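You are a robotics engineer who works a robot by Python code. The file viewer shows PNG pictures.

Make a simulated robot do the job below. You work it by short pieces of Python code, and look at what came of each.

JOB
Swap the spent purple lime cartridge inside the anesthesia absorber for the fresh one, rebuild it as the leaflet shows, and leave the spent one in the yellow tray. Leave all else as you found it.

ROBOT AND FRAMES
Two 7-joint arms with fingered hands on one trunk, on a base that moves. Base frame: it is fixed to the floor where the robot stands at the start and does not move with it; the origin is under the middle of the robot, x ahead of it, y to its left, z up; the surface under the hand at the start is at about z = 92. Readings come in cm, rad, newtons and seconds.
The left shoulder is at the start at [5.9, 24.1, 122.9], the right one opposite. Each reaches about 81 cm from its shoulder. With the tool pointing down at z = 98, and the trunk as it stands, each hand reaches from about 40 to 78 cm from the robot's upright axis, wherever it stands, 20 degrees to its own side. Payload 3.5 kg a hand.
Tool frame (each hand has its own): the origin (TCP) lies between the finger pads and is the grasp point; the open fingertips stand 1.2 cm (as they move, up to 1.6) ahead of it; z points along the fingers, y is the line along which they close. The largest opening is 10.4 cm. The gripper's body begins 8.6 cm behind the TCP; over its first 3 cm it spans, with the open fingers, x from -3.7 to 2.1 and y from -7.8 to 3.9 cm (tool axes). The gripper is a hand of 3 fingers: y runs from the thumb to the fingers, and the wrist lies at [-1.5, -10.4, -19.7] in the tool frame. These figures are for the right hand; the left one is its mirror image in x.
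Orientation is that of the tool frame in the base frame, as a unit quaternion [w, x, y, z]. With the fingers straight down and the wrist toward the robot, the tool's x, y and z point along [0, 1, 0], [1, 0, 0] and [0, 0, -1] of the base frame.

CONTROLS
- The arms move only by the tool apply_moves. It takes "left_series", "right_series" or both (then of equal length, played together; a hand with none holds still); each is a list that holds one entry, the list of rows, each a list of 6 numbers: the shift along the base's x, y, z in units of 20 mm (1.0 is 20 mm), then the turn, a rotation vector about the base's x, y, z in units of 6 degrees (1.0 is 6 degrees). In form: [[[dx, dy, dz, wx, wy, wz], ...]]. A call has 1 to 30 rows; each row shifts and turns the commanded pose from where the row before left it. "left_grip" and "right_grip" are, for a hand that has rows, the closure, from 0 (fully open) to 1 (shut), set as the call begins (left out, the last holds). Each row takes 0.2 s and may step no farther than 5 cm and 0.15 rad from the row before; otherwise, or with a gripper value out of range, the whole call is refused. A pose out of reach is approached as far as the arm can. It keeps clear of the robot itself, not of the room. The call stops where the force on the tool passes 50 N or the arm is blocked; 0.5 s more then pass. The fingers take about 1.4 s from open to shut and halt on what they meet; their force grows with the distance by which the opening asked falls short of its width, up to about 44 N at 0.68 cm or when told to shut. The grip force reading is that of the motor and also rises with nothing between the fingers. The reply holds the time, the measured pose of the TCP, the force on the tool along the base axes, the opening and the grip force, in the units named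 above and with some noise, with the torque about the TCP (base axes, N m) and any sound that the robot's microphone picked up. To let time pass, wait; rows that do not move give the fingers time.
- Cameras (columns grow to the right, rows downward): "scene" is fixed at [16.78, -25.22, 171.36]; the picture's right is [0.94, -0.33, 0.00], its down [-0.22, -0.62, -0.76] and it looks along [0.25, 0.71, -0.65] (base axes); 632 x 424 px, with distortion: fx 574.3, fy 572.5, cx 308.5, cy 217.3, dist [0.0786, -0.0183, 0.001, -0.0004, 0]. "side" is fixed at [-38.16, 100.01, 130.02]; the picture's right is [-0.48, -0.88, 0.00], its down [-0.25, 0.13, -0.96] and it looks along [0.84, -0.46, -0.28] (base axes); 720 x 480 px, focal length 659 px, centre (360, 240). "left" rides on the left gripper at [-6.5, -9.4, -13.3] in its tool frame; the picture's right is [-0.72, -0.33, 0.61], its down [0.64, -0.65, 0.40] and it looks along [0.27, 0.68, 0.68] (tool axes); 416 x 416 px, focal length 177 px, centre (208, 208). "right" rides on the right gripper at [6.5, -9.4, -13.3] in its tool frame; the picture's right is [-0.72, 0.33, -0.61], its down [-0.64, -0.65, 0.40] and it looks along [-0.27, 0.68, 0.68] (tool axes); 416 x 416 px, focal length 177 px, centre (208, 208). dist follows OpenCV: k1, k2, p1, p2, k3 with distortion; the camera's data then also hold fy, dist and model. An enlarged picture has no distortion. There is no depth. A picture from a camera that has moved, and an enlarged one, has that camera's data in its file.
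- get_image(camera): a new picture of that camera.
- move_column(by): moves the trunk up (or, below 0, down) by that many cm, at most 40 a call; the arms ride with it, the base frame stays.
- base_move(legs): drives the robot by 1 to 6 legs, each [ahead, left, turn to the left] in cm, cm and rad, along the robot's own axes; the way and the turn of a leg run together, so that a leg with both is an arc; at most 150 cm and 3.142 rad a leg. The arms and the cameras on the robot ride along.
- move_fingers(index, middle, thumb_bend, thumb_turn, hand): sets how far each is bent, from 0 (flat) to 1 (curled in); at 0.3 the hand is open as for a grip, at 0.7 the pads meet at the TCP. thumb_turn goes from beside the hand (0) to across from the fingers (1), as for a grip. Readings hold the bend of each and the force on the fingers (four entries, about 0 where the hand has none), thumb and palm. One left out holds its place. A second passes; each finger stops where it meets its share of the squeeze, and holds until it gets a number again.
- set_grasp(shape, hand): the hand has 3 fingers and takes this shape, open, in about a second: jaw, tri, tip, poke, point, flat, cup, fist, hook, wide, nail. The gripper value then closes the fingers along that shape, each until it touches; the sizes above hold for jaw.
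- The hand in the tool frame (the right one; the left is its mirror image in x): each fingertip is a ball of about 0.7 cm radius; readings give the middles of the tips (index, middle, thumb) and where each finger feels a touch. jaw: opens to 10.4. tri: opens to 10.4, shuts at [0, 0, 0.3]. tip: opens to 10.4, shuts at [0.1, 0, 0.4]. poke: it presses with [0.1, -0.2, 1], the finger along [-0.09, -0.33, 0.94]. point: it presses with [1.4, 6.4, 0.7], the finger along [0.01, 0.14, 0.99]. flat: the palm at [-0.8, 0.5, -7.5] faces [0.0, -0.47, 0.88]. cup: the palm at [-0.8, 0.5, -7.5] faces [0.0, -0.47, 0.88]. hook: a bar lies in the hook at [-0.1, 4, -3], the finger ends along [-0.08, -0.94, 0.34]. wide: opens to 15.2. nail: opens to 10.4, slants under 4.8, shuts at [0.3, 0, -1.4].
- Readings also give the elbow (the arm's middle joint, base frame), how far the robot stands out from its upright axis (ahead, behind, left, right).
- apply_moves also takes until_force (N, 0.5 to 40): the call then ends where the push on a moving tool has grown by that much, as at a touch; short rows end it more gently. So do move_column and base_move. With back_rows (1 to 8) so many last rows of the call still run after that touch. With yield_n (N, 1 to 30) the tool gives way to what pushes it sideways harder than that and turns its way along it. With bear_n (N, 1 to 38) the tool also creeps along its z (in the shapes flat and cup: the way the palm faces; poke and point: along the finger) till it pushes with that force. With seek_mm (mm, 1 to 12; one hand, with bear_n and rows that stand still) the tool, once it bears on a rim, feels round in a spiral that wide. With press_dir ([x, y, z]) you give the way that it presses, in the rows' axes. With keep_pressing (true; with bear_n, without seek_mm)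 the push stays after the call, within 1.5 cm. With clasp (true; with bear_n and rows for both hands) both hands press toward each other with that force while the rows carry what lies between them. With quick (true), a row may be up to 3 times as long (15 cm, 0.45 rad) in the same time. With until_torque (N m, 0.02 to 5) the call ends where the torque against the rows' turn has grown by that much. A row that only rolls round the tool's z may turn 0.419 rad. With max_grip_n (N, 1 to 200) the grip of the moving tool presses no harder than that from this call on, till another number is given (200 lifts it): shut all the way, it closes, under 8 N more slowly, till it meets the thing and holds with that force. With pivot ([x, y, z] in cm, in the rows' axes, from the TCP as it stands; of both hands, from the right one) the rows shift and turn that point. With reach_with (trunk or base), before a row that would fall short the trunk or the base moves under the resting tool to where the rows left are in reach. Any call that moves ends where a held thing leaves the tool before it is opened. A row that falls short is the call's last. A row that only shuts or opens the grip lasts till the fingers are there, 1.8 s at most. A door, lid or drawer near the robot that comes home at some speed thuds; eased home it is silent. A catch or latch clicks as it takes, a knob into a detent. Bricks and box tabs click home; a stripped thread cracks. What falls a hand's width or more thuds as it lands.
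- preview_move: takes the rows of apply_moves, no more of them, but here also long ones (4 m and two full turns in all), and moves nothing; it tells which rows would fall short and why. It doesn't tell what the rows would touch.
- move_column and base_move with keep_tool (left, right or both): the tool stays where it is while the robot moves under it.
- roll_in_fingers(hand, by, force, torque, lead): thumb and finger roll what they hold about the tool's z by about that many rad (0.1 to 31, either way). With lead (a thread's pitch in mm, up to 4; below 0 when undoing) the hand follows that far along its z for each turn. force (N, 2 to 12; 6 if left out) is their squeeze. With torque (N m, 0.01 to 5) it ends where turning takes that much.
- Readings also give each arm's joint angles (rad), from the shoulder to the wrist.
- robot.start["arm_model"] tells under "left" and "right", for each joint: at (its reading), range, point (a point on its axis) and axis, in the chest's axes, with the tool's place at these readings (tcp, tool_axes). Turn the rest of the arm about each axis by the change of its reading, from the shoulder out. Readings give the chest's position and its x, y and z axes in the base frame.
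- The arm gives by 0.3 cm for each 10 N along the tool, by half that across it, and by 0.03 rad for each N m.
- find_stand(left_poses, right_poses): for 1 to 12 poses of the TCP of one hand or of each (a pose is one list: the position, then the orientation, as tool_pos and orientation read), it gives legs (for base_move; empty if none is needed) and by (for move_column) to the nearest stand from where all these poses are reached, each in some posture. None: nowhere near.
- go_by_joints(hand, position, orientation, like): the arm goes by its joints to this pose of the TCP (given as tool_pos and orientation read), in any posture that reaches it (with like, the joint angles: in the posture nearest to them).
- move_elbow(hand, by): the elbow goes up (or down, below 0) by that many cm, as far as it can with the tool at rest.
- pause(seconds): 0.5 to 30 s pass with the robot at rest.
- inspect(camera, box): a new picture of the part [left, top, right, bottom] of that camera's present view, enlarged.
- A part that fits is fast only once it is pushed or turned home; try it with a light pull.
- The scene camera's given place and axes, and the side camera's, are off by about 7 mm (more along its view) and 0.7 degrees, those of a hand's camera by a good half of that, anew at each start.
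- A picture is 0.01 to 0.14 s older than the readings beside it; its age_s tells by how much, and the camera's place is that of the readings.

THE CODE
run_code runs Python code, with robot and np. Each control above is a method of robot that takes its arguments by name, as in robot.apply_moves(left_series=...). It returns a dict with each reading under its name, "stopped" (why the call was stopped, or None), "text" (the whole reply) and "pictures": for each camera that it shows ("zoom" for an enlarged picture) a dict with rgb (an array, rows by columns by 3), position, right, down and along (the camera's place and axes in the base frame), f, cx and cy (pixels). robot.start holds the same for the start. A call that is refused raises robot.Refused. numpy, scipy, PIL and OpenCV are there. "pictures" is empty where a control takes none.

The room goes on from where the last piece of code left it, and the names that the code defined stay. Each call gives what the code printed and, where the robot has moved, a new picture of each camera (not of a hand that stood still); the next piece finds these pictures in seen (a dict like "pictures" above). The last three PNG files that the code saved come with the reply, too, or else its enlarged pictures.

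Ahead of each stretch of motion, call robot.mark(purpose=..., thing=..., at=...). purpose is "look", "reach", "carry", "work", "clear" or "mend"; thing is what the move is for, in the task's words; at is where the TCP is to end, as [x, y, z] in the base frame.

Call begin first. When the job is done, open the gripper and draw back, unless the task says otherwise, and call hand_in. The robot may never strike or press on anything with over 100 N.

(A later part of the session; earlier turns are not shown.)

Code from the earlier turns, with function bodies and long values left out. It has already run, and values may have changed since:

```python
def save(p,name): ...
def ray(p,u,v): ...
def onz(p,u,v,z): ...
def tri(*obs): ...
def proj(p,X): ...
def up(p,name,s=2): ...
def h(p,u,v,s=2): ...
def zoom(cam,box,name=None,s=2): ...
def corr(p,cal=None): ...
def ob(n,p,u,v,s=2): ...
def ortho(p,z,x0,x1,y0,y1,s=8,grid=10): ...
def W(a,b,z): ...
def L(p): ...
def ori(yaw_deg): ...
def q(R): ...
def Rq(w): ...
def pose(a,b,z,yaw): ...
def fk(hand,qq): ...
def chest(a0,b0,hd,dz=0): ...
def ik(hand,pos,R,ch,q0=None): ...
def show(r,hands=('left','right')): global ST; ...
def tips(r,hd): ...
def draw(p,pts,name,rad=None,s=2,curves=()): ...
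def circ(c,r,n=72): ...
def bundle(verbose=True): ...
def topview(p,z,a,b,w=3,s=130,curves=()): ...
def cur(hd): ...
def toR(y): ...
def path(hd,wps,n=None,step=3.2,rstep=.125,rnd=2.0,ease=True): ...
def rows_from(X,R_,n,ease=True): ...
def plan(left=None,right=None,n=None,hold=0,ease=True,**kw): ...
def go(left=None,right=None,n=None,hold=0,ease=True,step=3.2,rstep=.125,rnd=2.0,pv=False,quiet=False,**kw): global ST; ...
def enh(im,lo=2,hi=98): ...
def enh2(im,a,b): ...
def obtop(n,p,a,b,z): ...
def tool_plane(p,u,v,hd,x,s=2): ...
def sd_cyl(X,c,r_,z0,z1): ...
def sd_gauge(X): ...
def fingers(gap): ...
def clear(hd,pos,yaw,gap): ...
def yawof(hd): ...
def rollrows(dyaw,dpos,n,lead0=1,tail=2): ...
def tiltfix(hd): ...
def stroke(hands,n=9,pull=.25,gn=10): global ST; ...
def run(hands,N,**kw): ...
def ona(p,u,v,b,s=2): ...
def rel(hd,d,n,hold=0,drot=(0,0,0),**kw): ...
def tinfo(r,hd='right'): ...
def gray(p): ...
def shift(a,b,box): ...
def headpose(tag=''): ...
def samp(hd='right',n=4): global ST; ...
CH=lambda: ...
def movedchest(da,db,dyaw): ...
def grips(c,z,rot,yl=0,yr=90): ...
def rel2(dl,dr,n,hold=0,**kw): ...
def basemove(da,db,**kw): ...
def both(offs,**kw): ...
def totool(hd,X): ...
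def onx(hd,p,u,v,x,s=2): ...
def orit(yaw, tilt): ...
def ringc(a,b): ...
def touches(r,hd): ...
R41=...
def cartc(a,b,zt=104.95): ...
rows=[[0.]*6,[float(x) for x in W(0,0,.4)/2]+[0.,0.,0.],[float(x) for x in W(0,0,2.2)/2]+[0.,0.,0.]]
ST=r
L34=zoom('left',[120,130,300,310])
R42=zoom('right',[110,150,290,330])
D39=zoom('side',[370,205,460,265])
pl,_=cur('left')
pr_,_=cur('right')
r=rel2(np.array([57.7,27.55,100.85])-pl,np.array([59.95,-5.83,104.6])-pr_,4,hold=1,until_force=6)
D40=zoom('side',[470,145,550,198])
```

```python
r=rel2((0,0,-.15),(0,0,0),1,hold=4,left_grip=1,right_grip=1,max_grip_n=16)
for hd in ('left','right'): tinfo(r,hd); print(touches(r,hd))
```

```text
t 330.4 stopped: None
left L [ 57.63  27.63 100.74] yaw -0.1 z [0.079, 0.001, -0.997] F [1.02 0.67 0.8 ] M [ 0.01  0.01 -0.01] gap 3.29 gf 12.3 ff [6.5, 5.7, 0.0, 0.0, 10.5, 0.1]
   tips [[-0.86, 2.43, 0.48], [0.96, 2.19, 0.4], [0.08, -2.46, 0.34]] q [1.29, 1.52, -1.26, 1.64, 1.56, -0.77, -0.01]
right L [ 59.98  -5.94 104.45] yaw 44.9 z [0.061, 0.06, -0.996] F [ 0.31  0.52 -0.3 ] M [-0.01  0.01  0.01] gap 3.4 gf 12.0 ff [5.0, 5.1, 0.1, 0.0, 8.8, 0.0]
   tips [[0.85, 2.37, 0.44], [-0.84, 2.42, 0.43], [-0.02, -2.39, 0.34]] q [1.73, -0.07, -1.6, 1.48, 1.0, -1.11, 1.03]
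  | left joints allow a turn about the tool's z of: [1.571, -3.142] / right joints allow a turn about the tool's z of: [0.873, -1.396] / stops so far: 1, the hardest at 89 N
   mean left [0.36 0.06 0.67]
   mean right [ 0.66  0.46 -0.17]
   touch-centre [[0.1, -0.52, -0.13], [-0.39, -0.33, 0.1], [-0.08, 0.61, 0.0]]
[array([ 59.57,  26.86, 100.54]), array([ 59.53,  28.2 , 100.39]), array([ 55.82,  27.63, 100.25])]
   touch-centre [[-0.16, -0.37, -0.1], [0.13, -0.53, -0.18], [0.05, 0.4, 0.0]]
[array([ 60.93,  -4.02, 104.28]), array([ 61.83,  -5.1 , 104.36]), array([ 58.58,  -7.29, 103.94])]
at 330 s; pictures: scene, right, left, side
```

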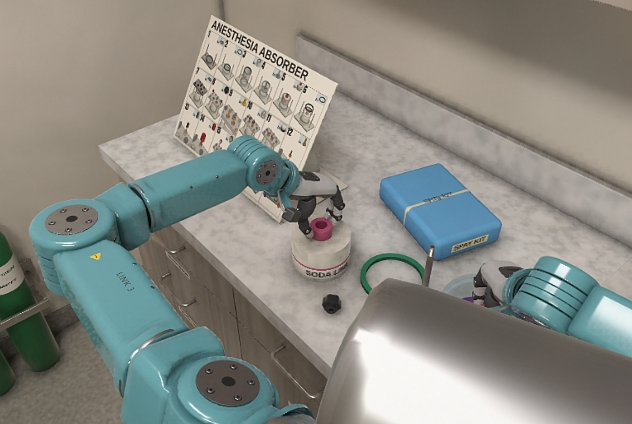

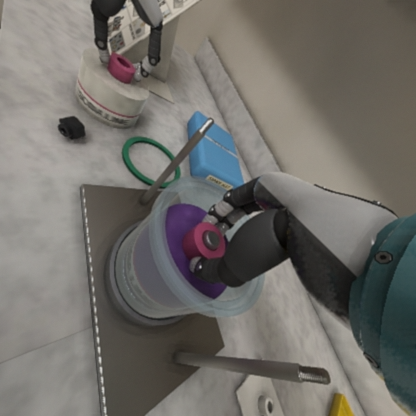

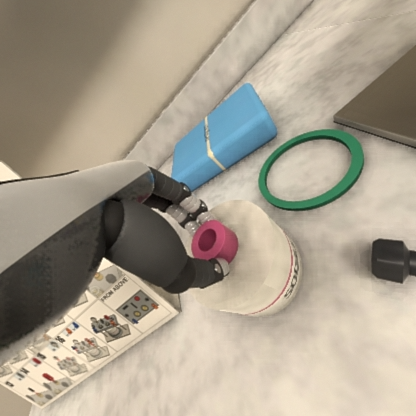

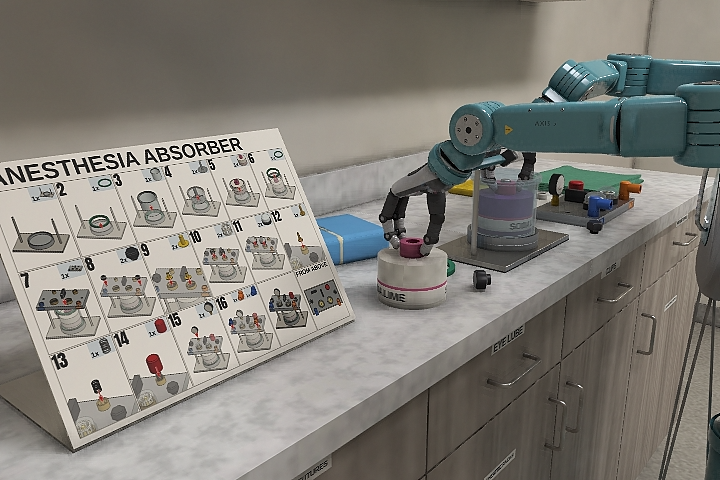

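```python
SP0=cur('right'); FR0=cur('left'); L36=zoom('left',[120,130,300,310]); D41=zoom('side',[370,205,460,265])
robot.mark(purpose='carry',thing='spent cartridge',at=list(map(float,W(88.4,-48.9,101))))
r=rel('right',(0,0,4),5,hold=2,until_force=14)
tinfo(r,'right')
D42=zoom('side',[450,140,570,260],'D42.png')
```

```text
t 332.6 stopped: None
right L [ 60.07  -5.65 108.57] yaw 45.0 z [0.064, 0.065, -0.996] F [-0.58 -0.1  -5.7 ] M [-0.01  0.04 -0.03] gap 3.28 gf 16.0 ff [7.0, 7.0, 0.1, 0.0, 13.8, 0.0]
   tips [[0.85, 2.37, 0.44], [-0.89, 2.27, 0.46], [-0.06, -2.34, 0.24]] q [1.78, -0.08, -1.53, 1.46, 1.07, -1.16, 0.99]
  | right joints allow a turn about the tool's z of: [0.873, -1.396] / stops so far: 1, the hardest at 89 N
   mean [-0.21 -0.09 -5.49]
   touch-centre [[-0.17, -0.3, -0.03], [0.11, -0.47, -0.05], [0.23, 0.48, 0.03]]
at 333 s; pictures: scene, right, side, D42.png
```

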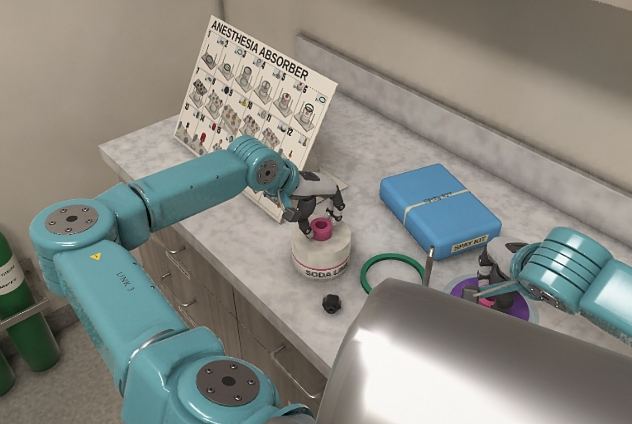

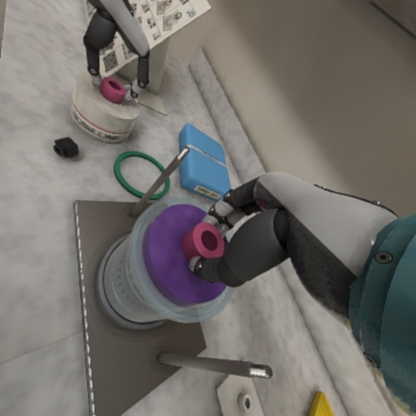

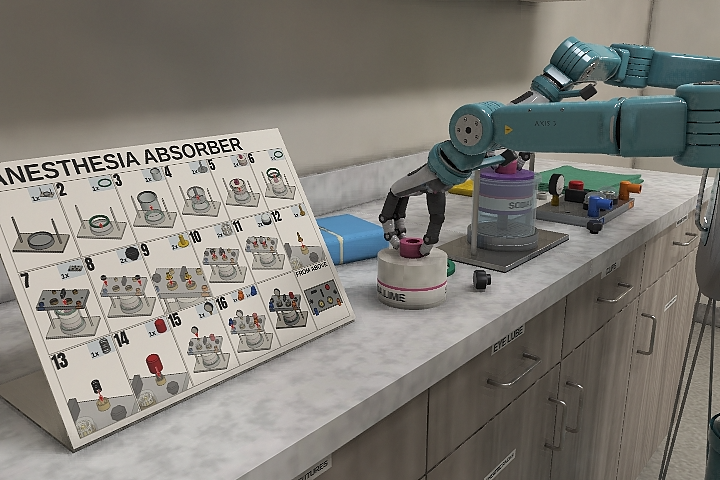

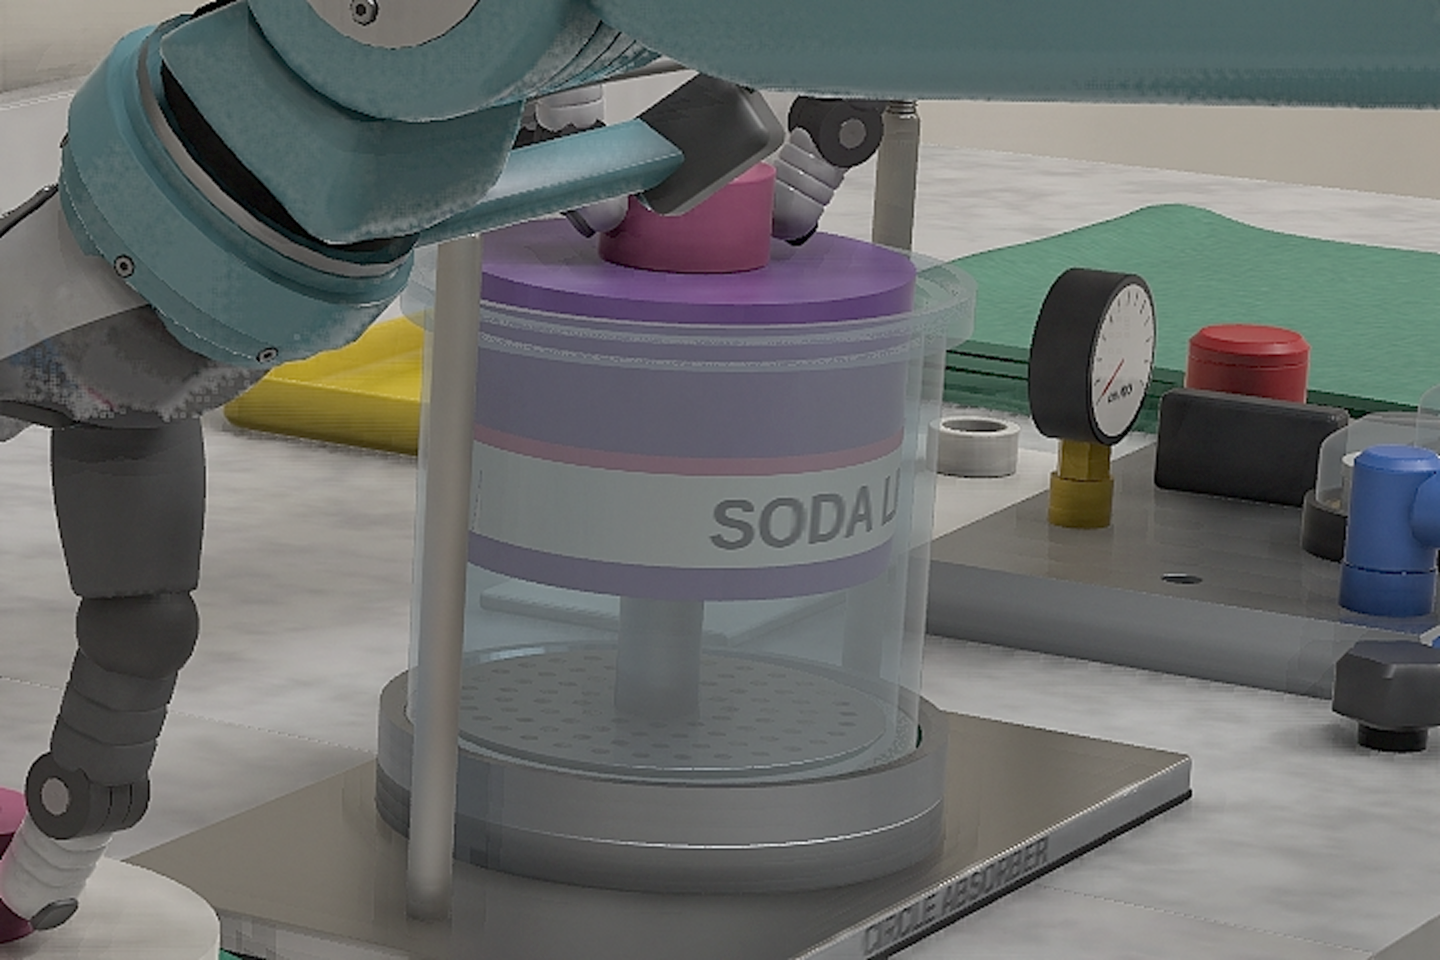

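```python
pr_,_=cur('right')
r=rel('right',(60.0-pr_[0],-5.75-pr_[1],7.8),7,until_force=8)
if not r['stopped']:
    pl,_=cur('left'); pr_,_=cur('right')
    wl=[(pl[0],pl[1],106),(58,24,120.5),(59.9,-3,121.5),(59.93,-5.72,117.5)]
    wr=[(pr_[0]+.5,pr_[1],120.5),(68,-12,121.5,orit(42,-5)),(87,-46,110,orit(25,-5)),(88.4,-48.9,103.5)]
    r=go(left=wl,right=wr,pv=True,step=2.6,rnd=2.5)
    if 'every row is in reach' in r['text']:
        r=go(left=wl,right=wr,step=2.6,rnd=2.5,hold=2)
        for hd in ('left','right'): tinfo(r,hd); print(L(r[hd+'_mean force']))
        D43=zoom('side',[440,100,590,260],'D43.png')
        R44=zoom('right',[60,110,330,380],'R44.png')
```

```text
t 336.1 stopped: None
right L [ 60.09  -5.85 116.18] yaw 45.0 z [0.064, 0.065, -0.996] F [ 0.35  0.61 -5.9 ] M [ 0.02 -0.01 -0.03] gap 3.03 gf 16.2 ff [7.6, 6.4, 0.0, 0.0, 14.0, 0.0]
   tips [[0.83, 2.38, 0.37], [-0.89, 2.27, 0.46], [-0.02, -2.38, 0.31]] q [1.94, -0.09, -1.47, 1.38, 1.25, -1.2, 0.91]
  | right joints allow a turn about the tool's z of: [0.873, -1.222] / stops so far: 1, the hardest at 89 N
26 rows; every row is in reach
left fingertips at the last pose, as now bent (base frame): [[60.6, 16.5, 117.4], [59.7, 18.2, 117.4], [55.7, 15.7, 117.1]]
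right fingertips at the last pose, as now bent (base frame): [[101.1, -10.9, 103.5], [102.4, -12.2, 103.5], [98.5, -15.0, 103.2]]
t 342.6 stopped: None
left L [ 59.88  -5.66 117.6 ] yaw -0.1 z [0.082, -0.003, -0.997] F [-0.28  0.11 -7.  ] M [ 0.01 -0.01  0.  ] gap 3.14 gf 15.9 ff [9.3, 7.7, 0.1, 0.1, 14.0, 0.1]
   tips [[-0.85, 2.29, 0.46], [0.88, 2.11, 0.4], [0.08, -2.46, 0.34]] q [1.71, 0.84, -1.12, 2.13, 1.18, -1.64, 1.07]
right L [ 88.2  -48.98 103.79] yaw 25.2 z [0.078, 0.031, -0.996] F [ 0.19 -0.61 -5.9 ] M [-0.01  0.    0.02] gap 3.03 gf 16.5 ff [7.4, 6.8, 0.1, 0.1, 13.5, 0.1]
   tips [[0.83, 2.38, 0.37], [-0.89, 2.27, 0.46], [-0.02, -2.38, 0.31]] q [1.6, 0.59, -1.42, 0.87, 1.48, -0.89, -0.06]
  | left joints allow a turn about the tool's z of: [3.491, -2.443] / right joints allow a turn about the tool's z of: [1.396, -0.349] / stops so far: 1, the hardest at 89 N
   touch-centre [[0.13, -0.36, -0.12], [-0.24, -0.29, -0.01], [0.04, 0.53, -0.04]]
[ 0.01 -0.05 -6.67]
   touch-centre [[-0.02, -0.43, 0.07], [0.2, -0.48, -0.05], [0.15, 0.55, 0.01]]
[ 0.02 -0.16 -5.64]
at 343 s; pictures: scene, right, left, side, D43.png, R44.png
```

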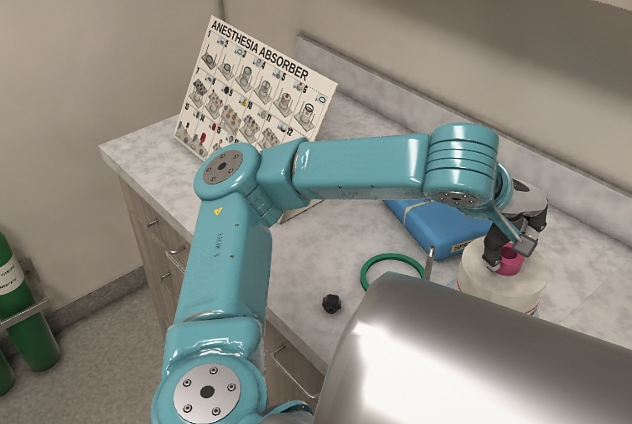

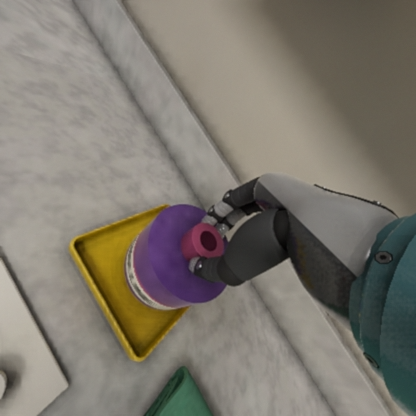

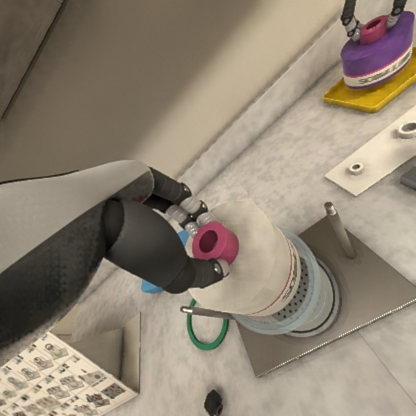

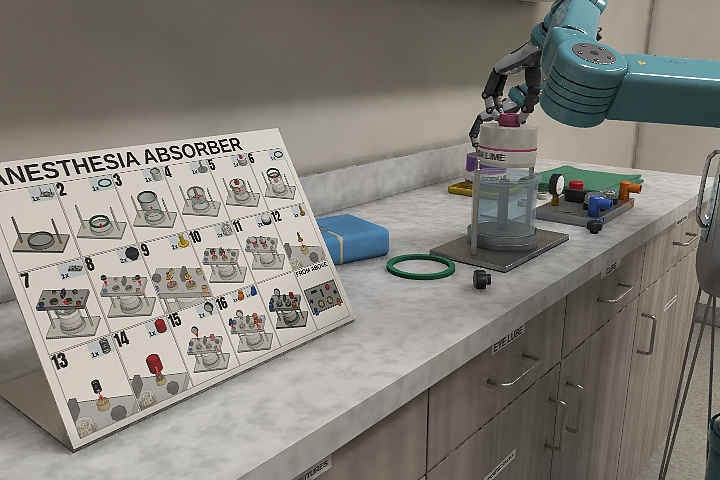

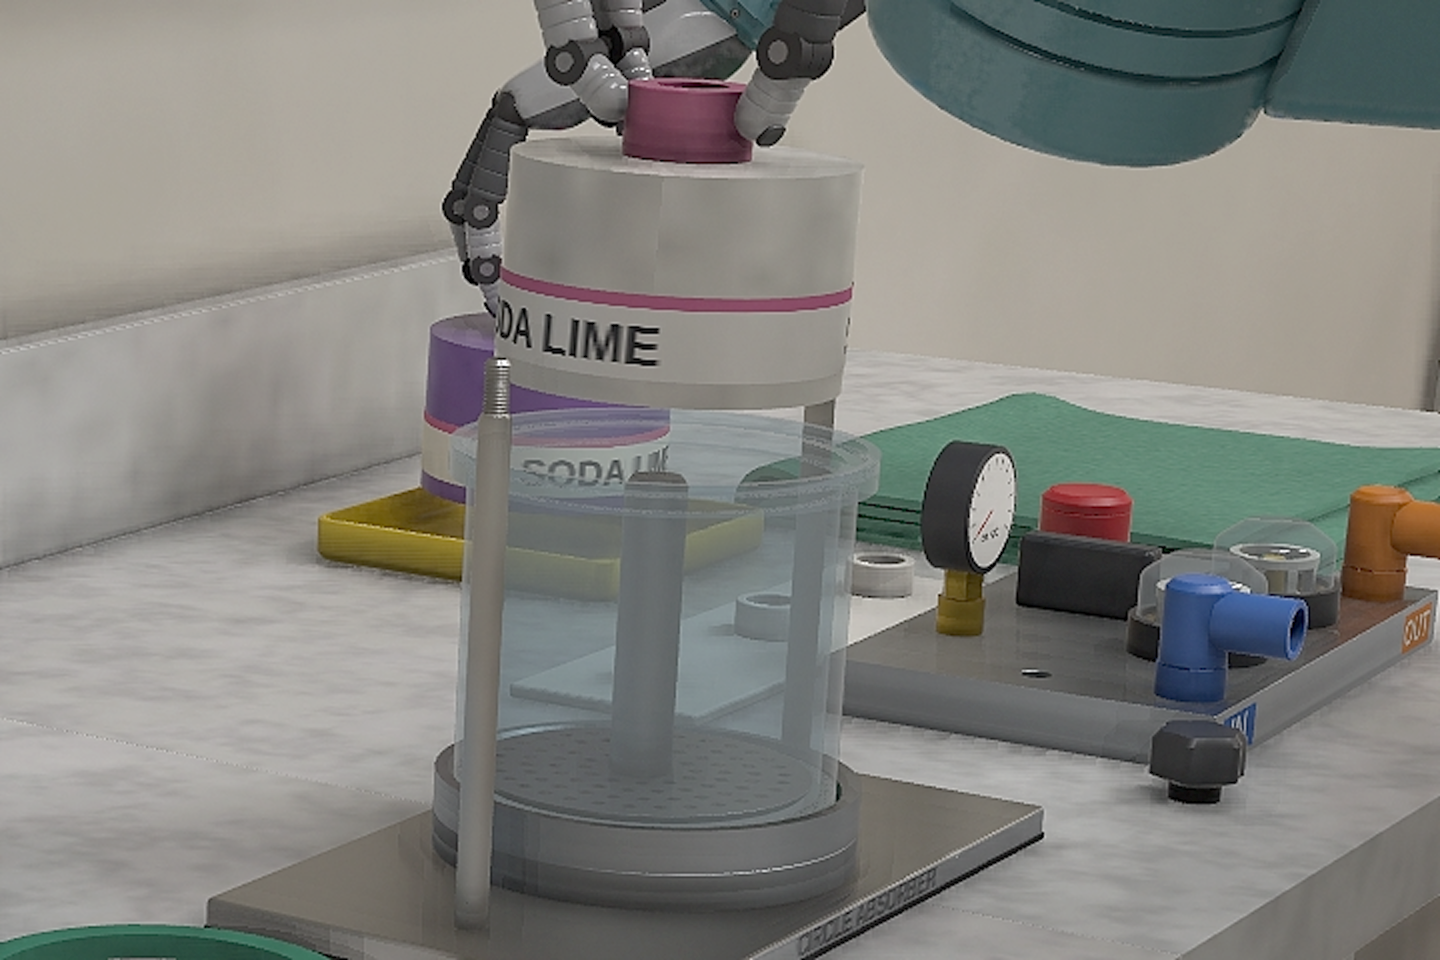

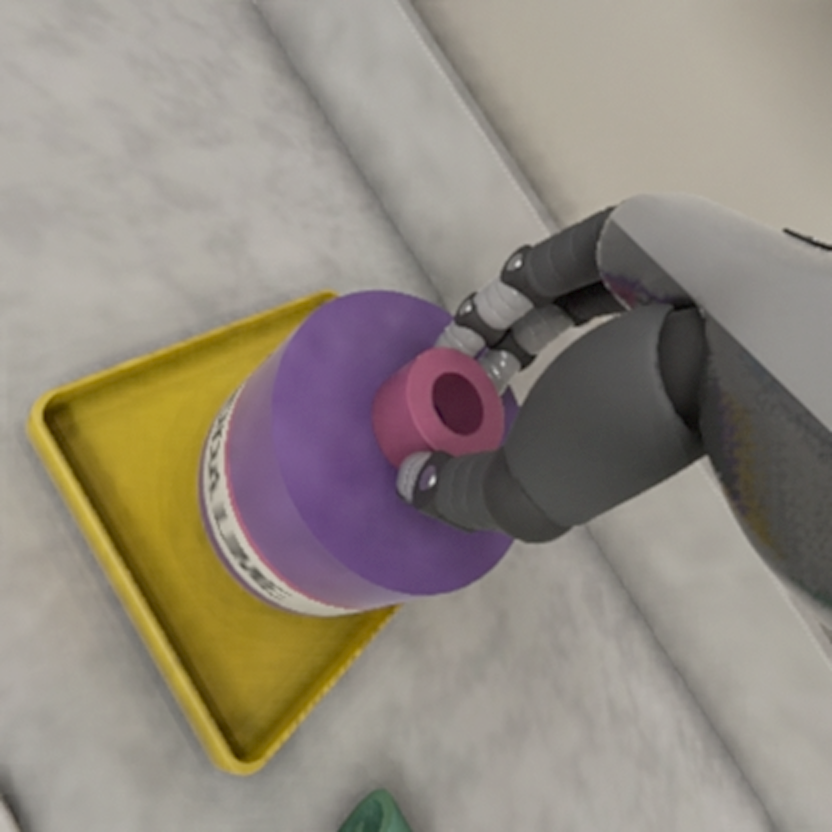

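```python
for uv in [(30,415),(243,775),(335,291)]:
    print(L(onz(corr(R44),*h(R44,*uv)[1:],93.5)))
pl,Rl=cur('left')
off=np.array([57.77,27.52,101.22])-FR0[0]; print('off',off)
c=pl+off; print('fresh hub top predicted',c)
def cart2(c):
    return [circ(W(*c),2.0),circ(W(c[0],c[1],c[2]-2.2),2.0),circ(W(c[0],c[1],c[2]-2.2),5.42),circ(W(c[0],c[1],c[2]-9.17),5.42)]
can=[circ(W(60,-5.75,106.45),6.72),circ(W(60,-5.75,106.1),5.7),circ(W(60,-5.75,105.4),.8),circ(W(60,-5.75,105.2),.95),circ(W(60,-5.75,95.8),.95)]
D44=zoom('side',[455,108,560,200])
draw(D44,[],'D44o.png',curves=cart2(c)+can)
S32=zoom('scene',[435,225,575,330]); draw(S32,[],'S32o.png',curves=cart2(c)+can)
L37=zoom('left',[170,180,350,360]); draw(L37,list(tips(ST,'left')),'L37o.png',rad=.66,curves=cart2(c)+can)
```

```text
[ 80.67 -41.01  93.5 ]
[ 80.88 -55.4   93.5 ]
[ 95.72 -40.72  93.5 ]
off [ 0.14 -0.11  0.48]
fresh hub top predicted [ 60.01  -5.77 118.08]
at 343 s; pictures: D44o.png, S32o.png, L37o.png
```

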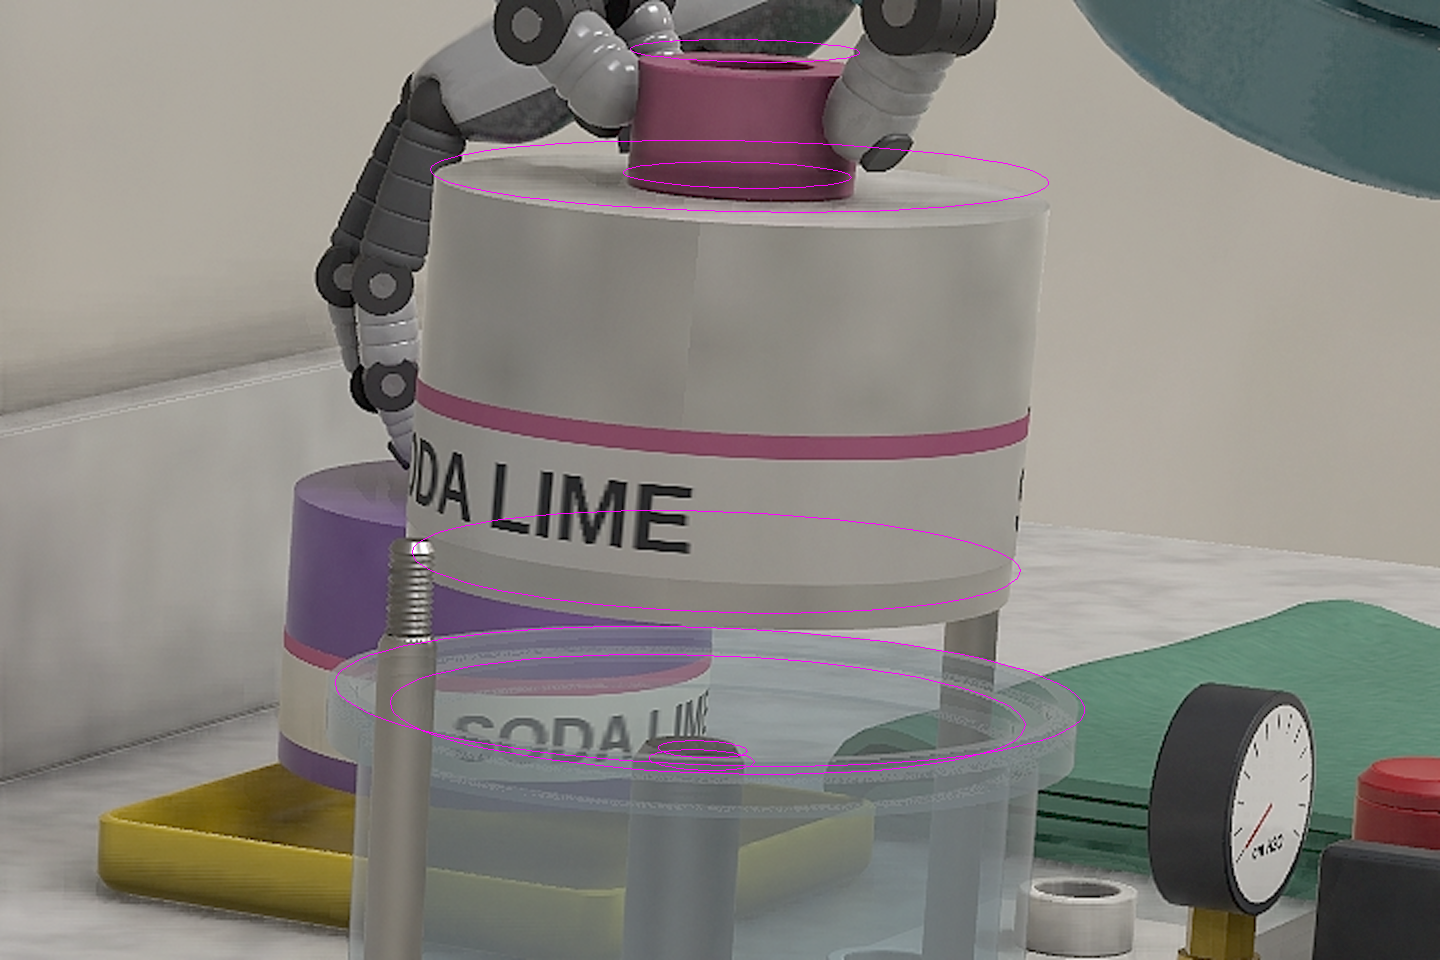

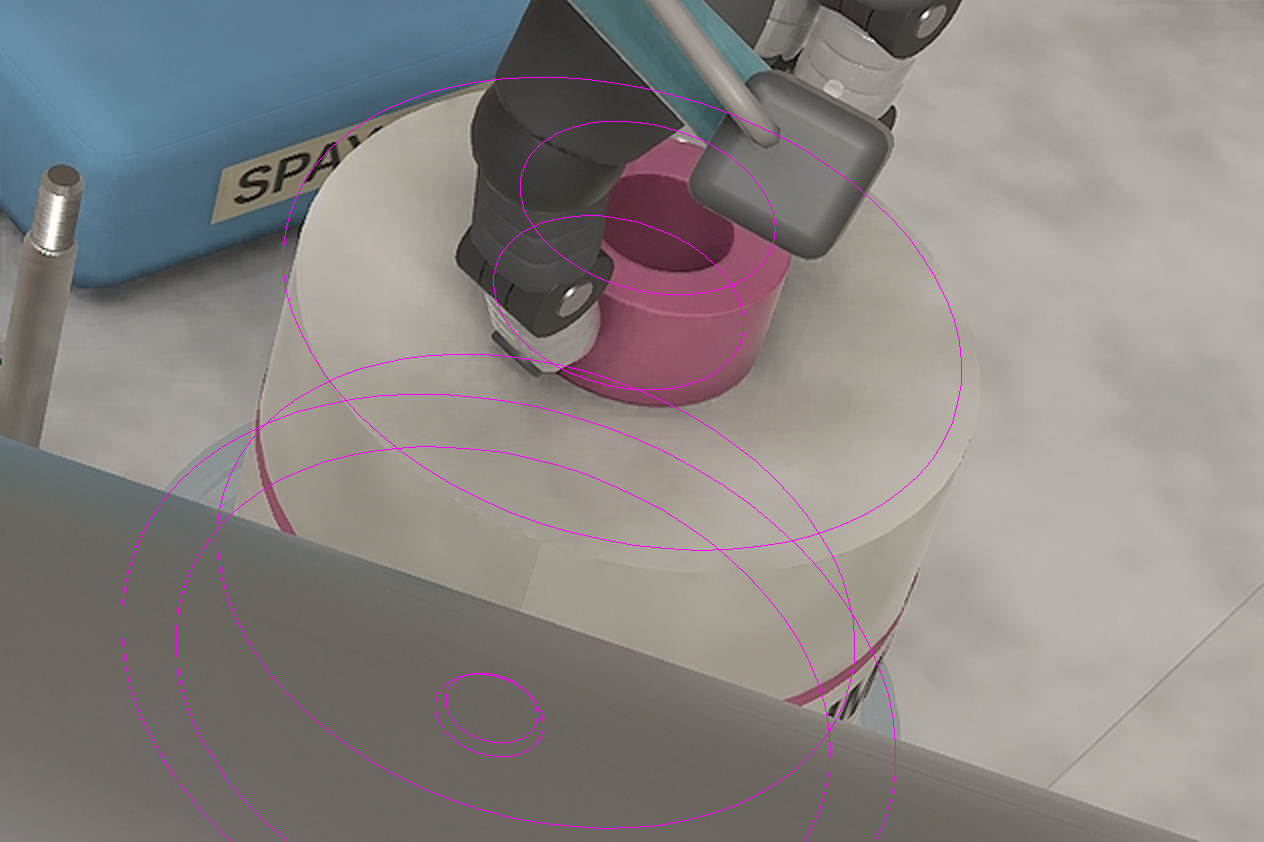

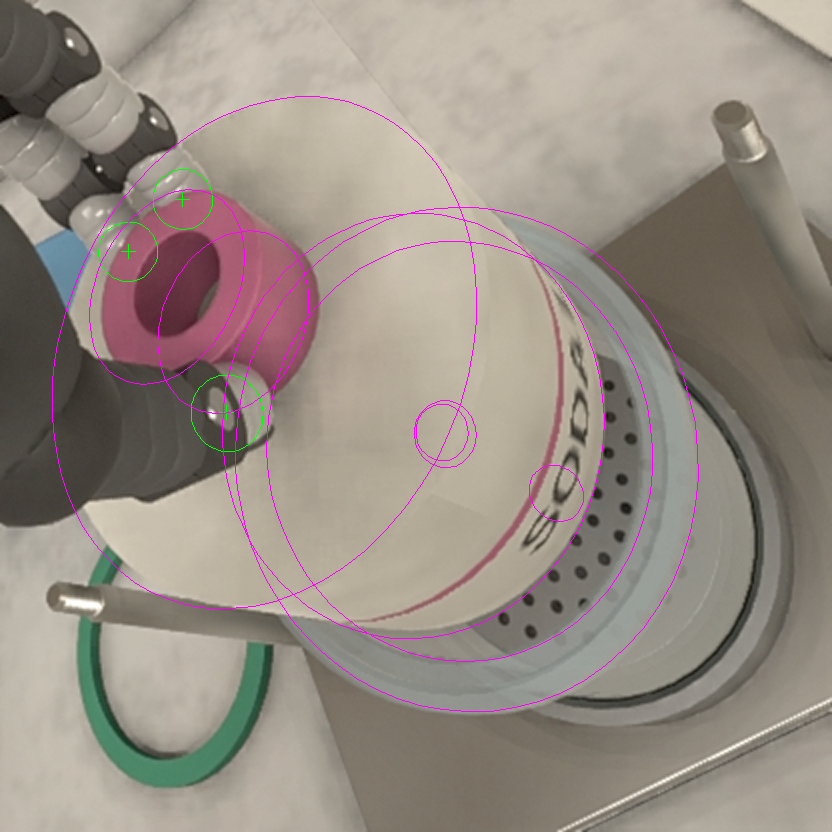

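```python
r=rel2((.05,.1,-2.9),(.05,.3,-2.9),6,hold=1,until_force=5)
D45=zoom('side',[440,125,560,205],'D45.png')
```

```text
t 345.0 stopped: stopped in row 7 (right hand): the force on the tool changed by as much as was asked; the commanded pose now lies on the row's line, as far along as the tool got
left L [ 59.95  -5.59 114.63] yaw -0.1 z [0.082, -0.003, -0.997] F [-0.04 -0.09 -7.2 ] M [ 0.03  0.02 -0.01] gap 3.14 gf 16.1 ff [9.5, 7.8, 0.1, 0.1, 14.2, 0.0]
   tips [[-0.85, 2.29, 0.46], [0.88, 2.11, 0.4], [0.05, -2.52, 0.24]] q [1.64, 0.87, -1.15, 2.17, 1.11, -1.6, 1.09]
right L [ 88.48 -48.65 101.17] yaw 25.1 z [0.075, 0.028, -0.997] F [-0.11 -0.82 -2.9 ] M [0.01 0.04 0.02] gap 3.02 gf 15.8 ff [8.0, 7.1, 0.1, 0.0, 14.9, 0.0]
   tips [[0.83, 2.38, 0.37], [-0.89, 2.27, 0.46], [-0.06, -2.3, 0.32]] q [1.55, 0.57, -1.41, 0.84, 1.48, -0.85, -0.08]
  | left joints allow a turn about the tool's z of: [3.665, -2.443] / right joints allow a turn about the tool's z of: [1.396, -0.175] / stops so far: 1, the hardest at 89 N / stopped in row 7 (right hand): the force on the tool changed by as much as was asked; the commanded pose now lies on the row's line, as far along as the tool got
at 345 s; pictures: scene, right, left, side, D45.png
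```

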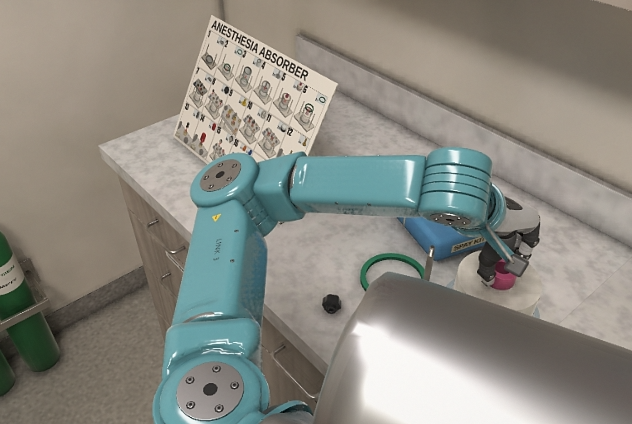

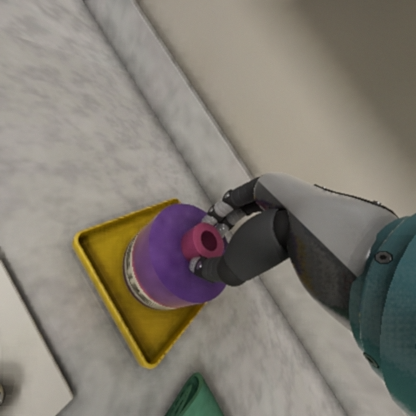

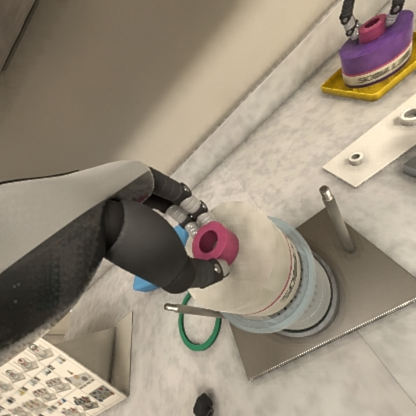

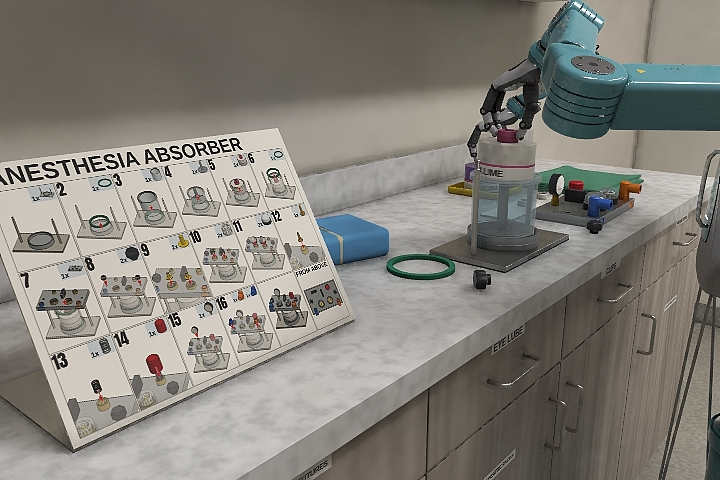

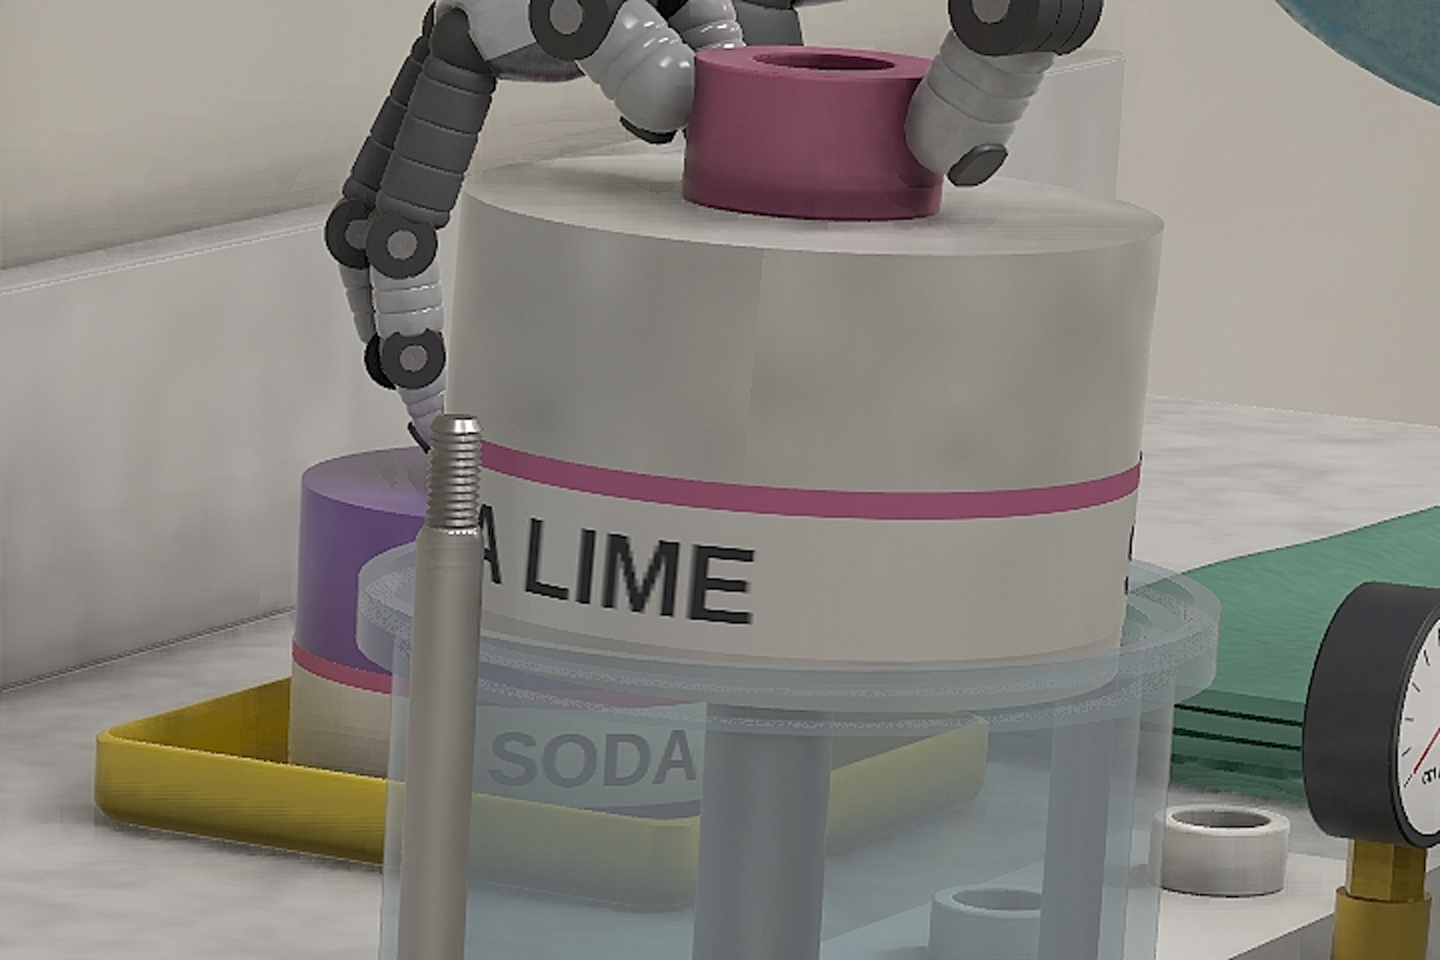

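```python
robot.mark(purpose='carry',thing='fresh cartridge',at=list(map(float,W(59.95,-5.65,104.6))))
def row(d,w=(0,0,0)): return [float(x) for x in np.concatenate([W(*d)/2,W(*w)/6])]
n=21
lr=[row((0.0,0,-10.2/n)) for _ in range(n)]+[row((0,0,0))]
rr=[row((0,0,-.1))]+[row((0,0,0))]*3+[row((0,0,.45))]*10+[row((0,0,0))]*8
r=robot.apply_moves(left_series=[lr],right_series=[rr],right_grip=.54,until_force=5.5); show(r); tinfo(r,'left')
D46=zoom('side',[440,135,580,265],'D46.png')
```

```text
t 350.0 stopped: stopped in row 22 (left hand): the force on the tool changed by as much as was asked; the commanded pose now lies on the row's line, as far along as the tool got
left L [ 60.    -5.64 104.85] yaw -0.1 z [0.082, -0.003, -0.997] F [-1.21 -0.06 -4.  ] M [-0.    0.08 -0.01] gap 3.16 gf 15.9 ff [9.4, 8.7, 0.1, 0.0, 15.0, 0.1]
   tips [[-0.82, 2.36, 0.41], [0.86, 2.2, 0.38], [0.07, -2.42, 0.29]] q [1.41, 0.91, -1.25, 2.23, 0.85, -1.45, 1.15]
right L [ 88.52 -48.71 105.37] yaw 25.1 z [0.078, 0.031, -0.996] F [ 0.51 -0.63  0.  ] M [ 0.    0.   -0.01] gap 4.6 gf 0.1 ff [0.1, 0.1, 0.0, 0.1, 0.0, 0.0]
   tips [[0.92, 3.09, 0.46], [-0.96, 3.18, 0.39], [-0.16, -3.21, 0.27]] q [1.62, 0.57, -1.38, 0.84, 1.47, -0.93, -0.07]
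  | left joints allow a turn about the tool's z of: [3.84, -1.92] / right joints allow a turn about the tool's z of: [1.396, -0.349] / stops so far: 1, the hardest at 89 N / stopped in row 22 (left hand): the force on the tool changed by as much as was asked; the commanded pose now lies on the row's line, as far along as the tool got
   touch-centre [[0.21, -0.32, -0.08], [-0.12, -0.42, 0.03], [0.11, 0.52, 0.01]]
at 350 s; pictures: scene, right, left, side, D46.png
```

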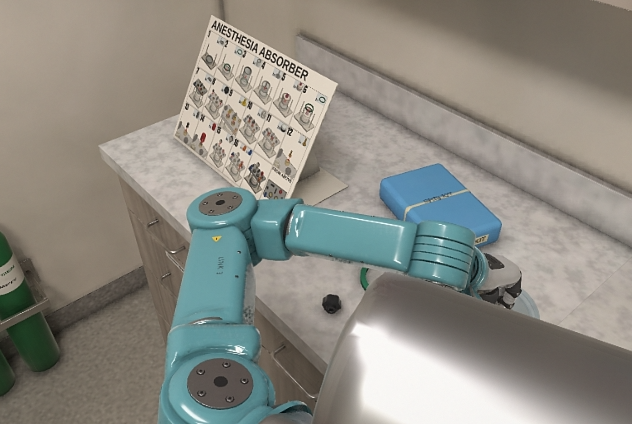

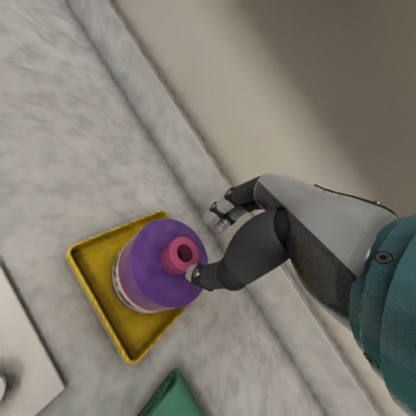

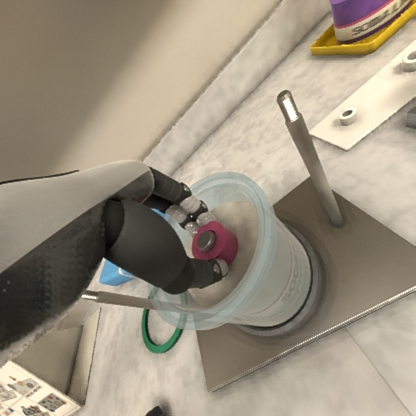

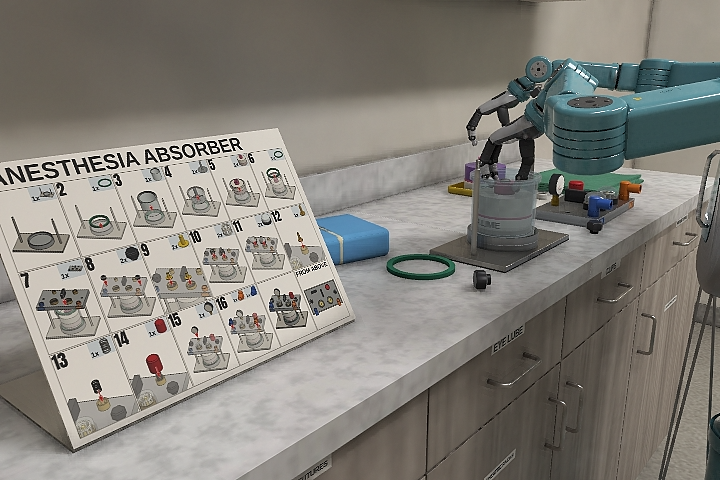

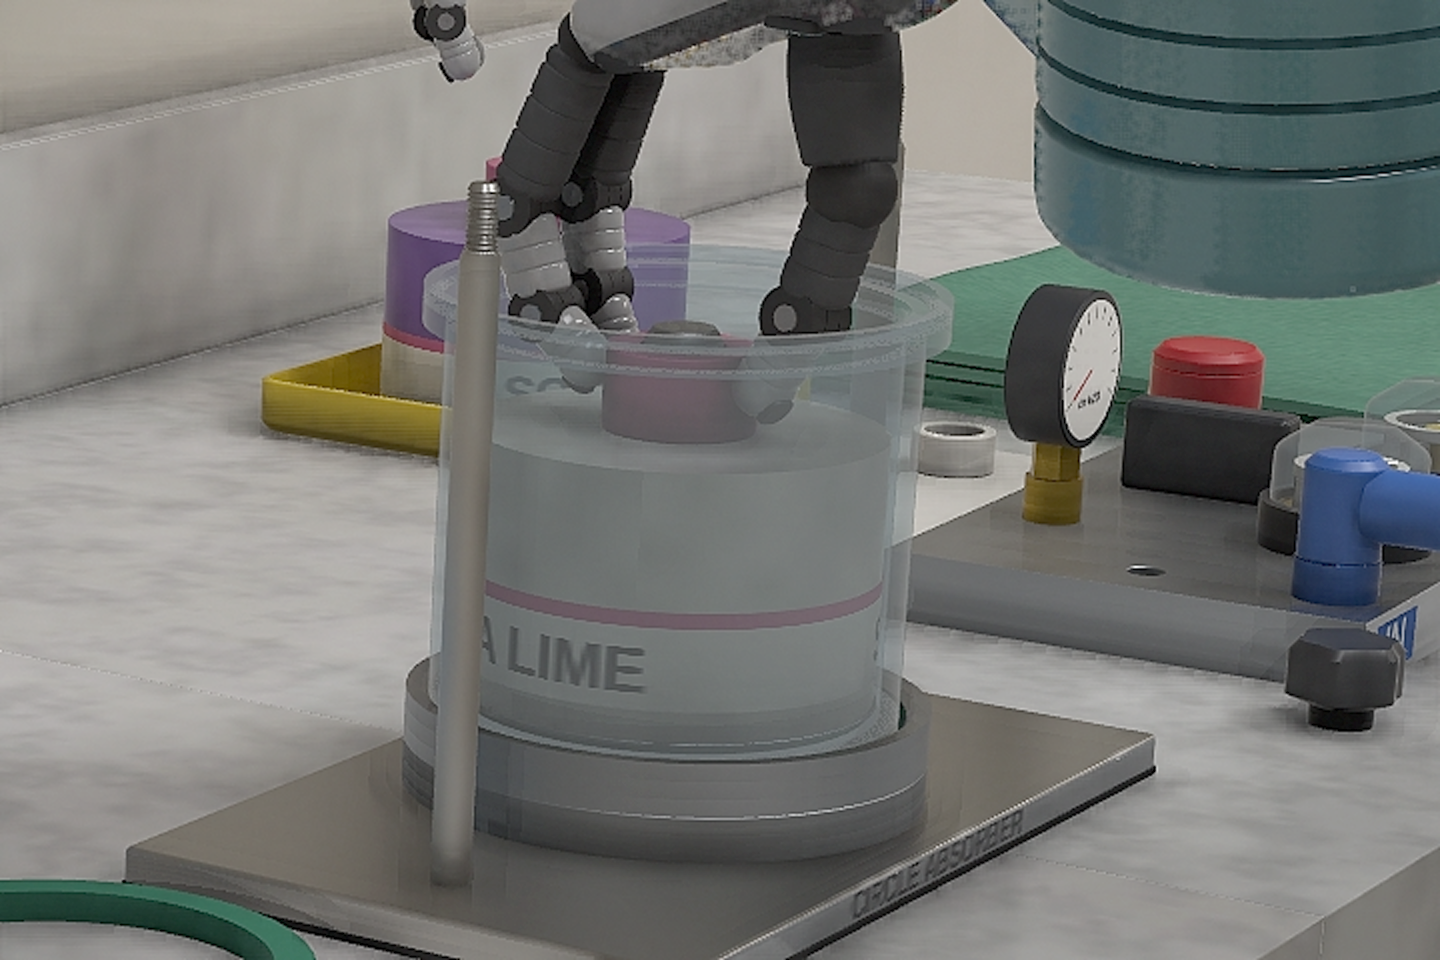

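```python
pl,_=cur('left')
robot.mark(purpose='clear',thing='fresh cartridge',at=list(map(float,W(pl[0],pl[1],109))))
lr=[row((-.08,0,-.15)),row((0,0,0)),row((0,0,0)),row((-.05,0,.6)),row((0,0,1.4)),row((0,0,2.2))]
r=robot.apply_moves(left_series=[lr],left_grip=.59); show(r,['left'])
D47=zoom('side',[440,135,580,265]); draw(D47,[],'D47o.png',curves=cartc(60.05,-5.68))
D48=zoom('side',[380,240,470,300]); 
def ringp(a,b,z=92.95): return [circ(W(a,b,z),6.1),circ(W(a,b,z),5.1),circ(W(a,b,z-.9),6.1)]
draw(D48,[],'D48o.png',curves=ringp(64.9,15.2))
L38=zoom('left',[90,170,330,410]); draw(L38,list(tips(ST,'left')),'L38o.png',rad=.66,curves=ringp(64.9,15.2)+cartc(60.05,-5.68))
```

```text
t 352.2 stopped: None
left L [ 59.93  -5.6  108.81] yaw -0.1 z [0.087, -0.004, -0.996] F [-0.63  0.57  0.  ] M [-0.01 -0.01 -0.02] gap 4.26 gf 0.0 ff [0.1, 0.0, 0.0, 0.0, 0.0, 0.1]
   tips [[-0.84, 2.85, 0.42], [0.91, 2.95, 0.42], [0.15, -2.84, 0.3]] q [1.49, 0.89, -1.19, 2.22, 0.95, -1.52, 1.12]
  | left joints allow a turn about the tool's z of: [3.84, -2.443] / stops so far: 1, the hardest at 89 N
at 352 s; pictures: scene, left, side, D47o.png, D48o.png, L38o.png
```

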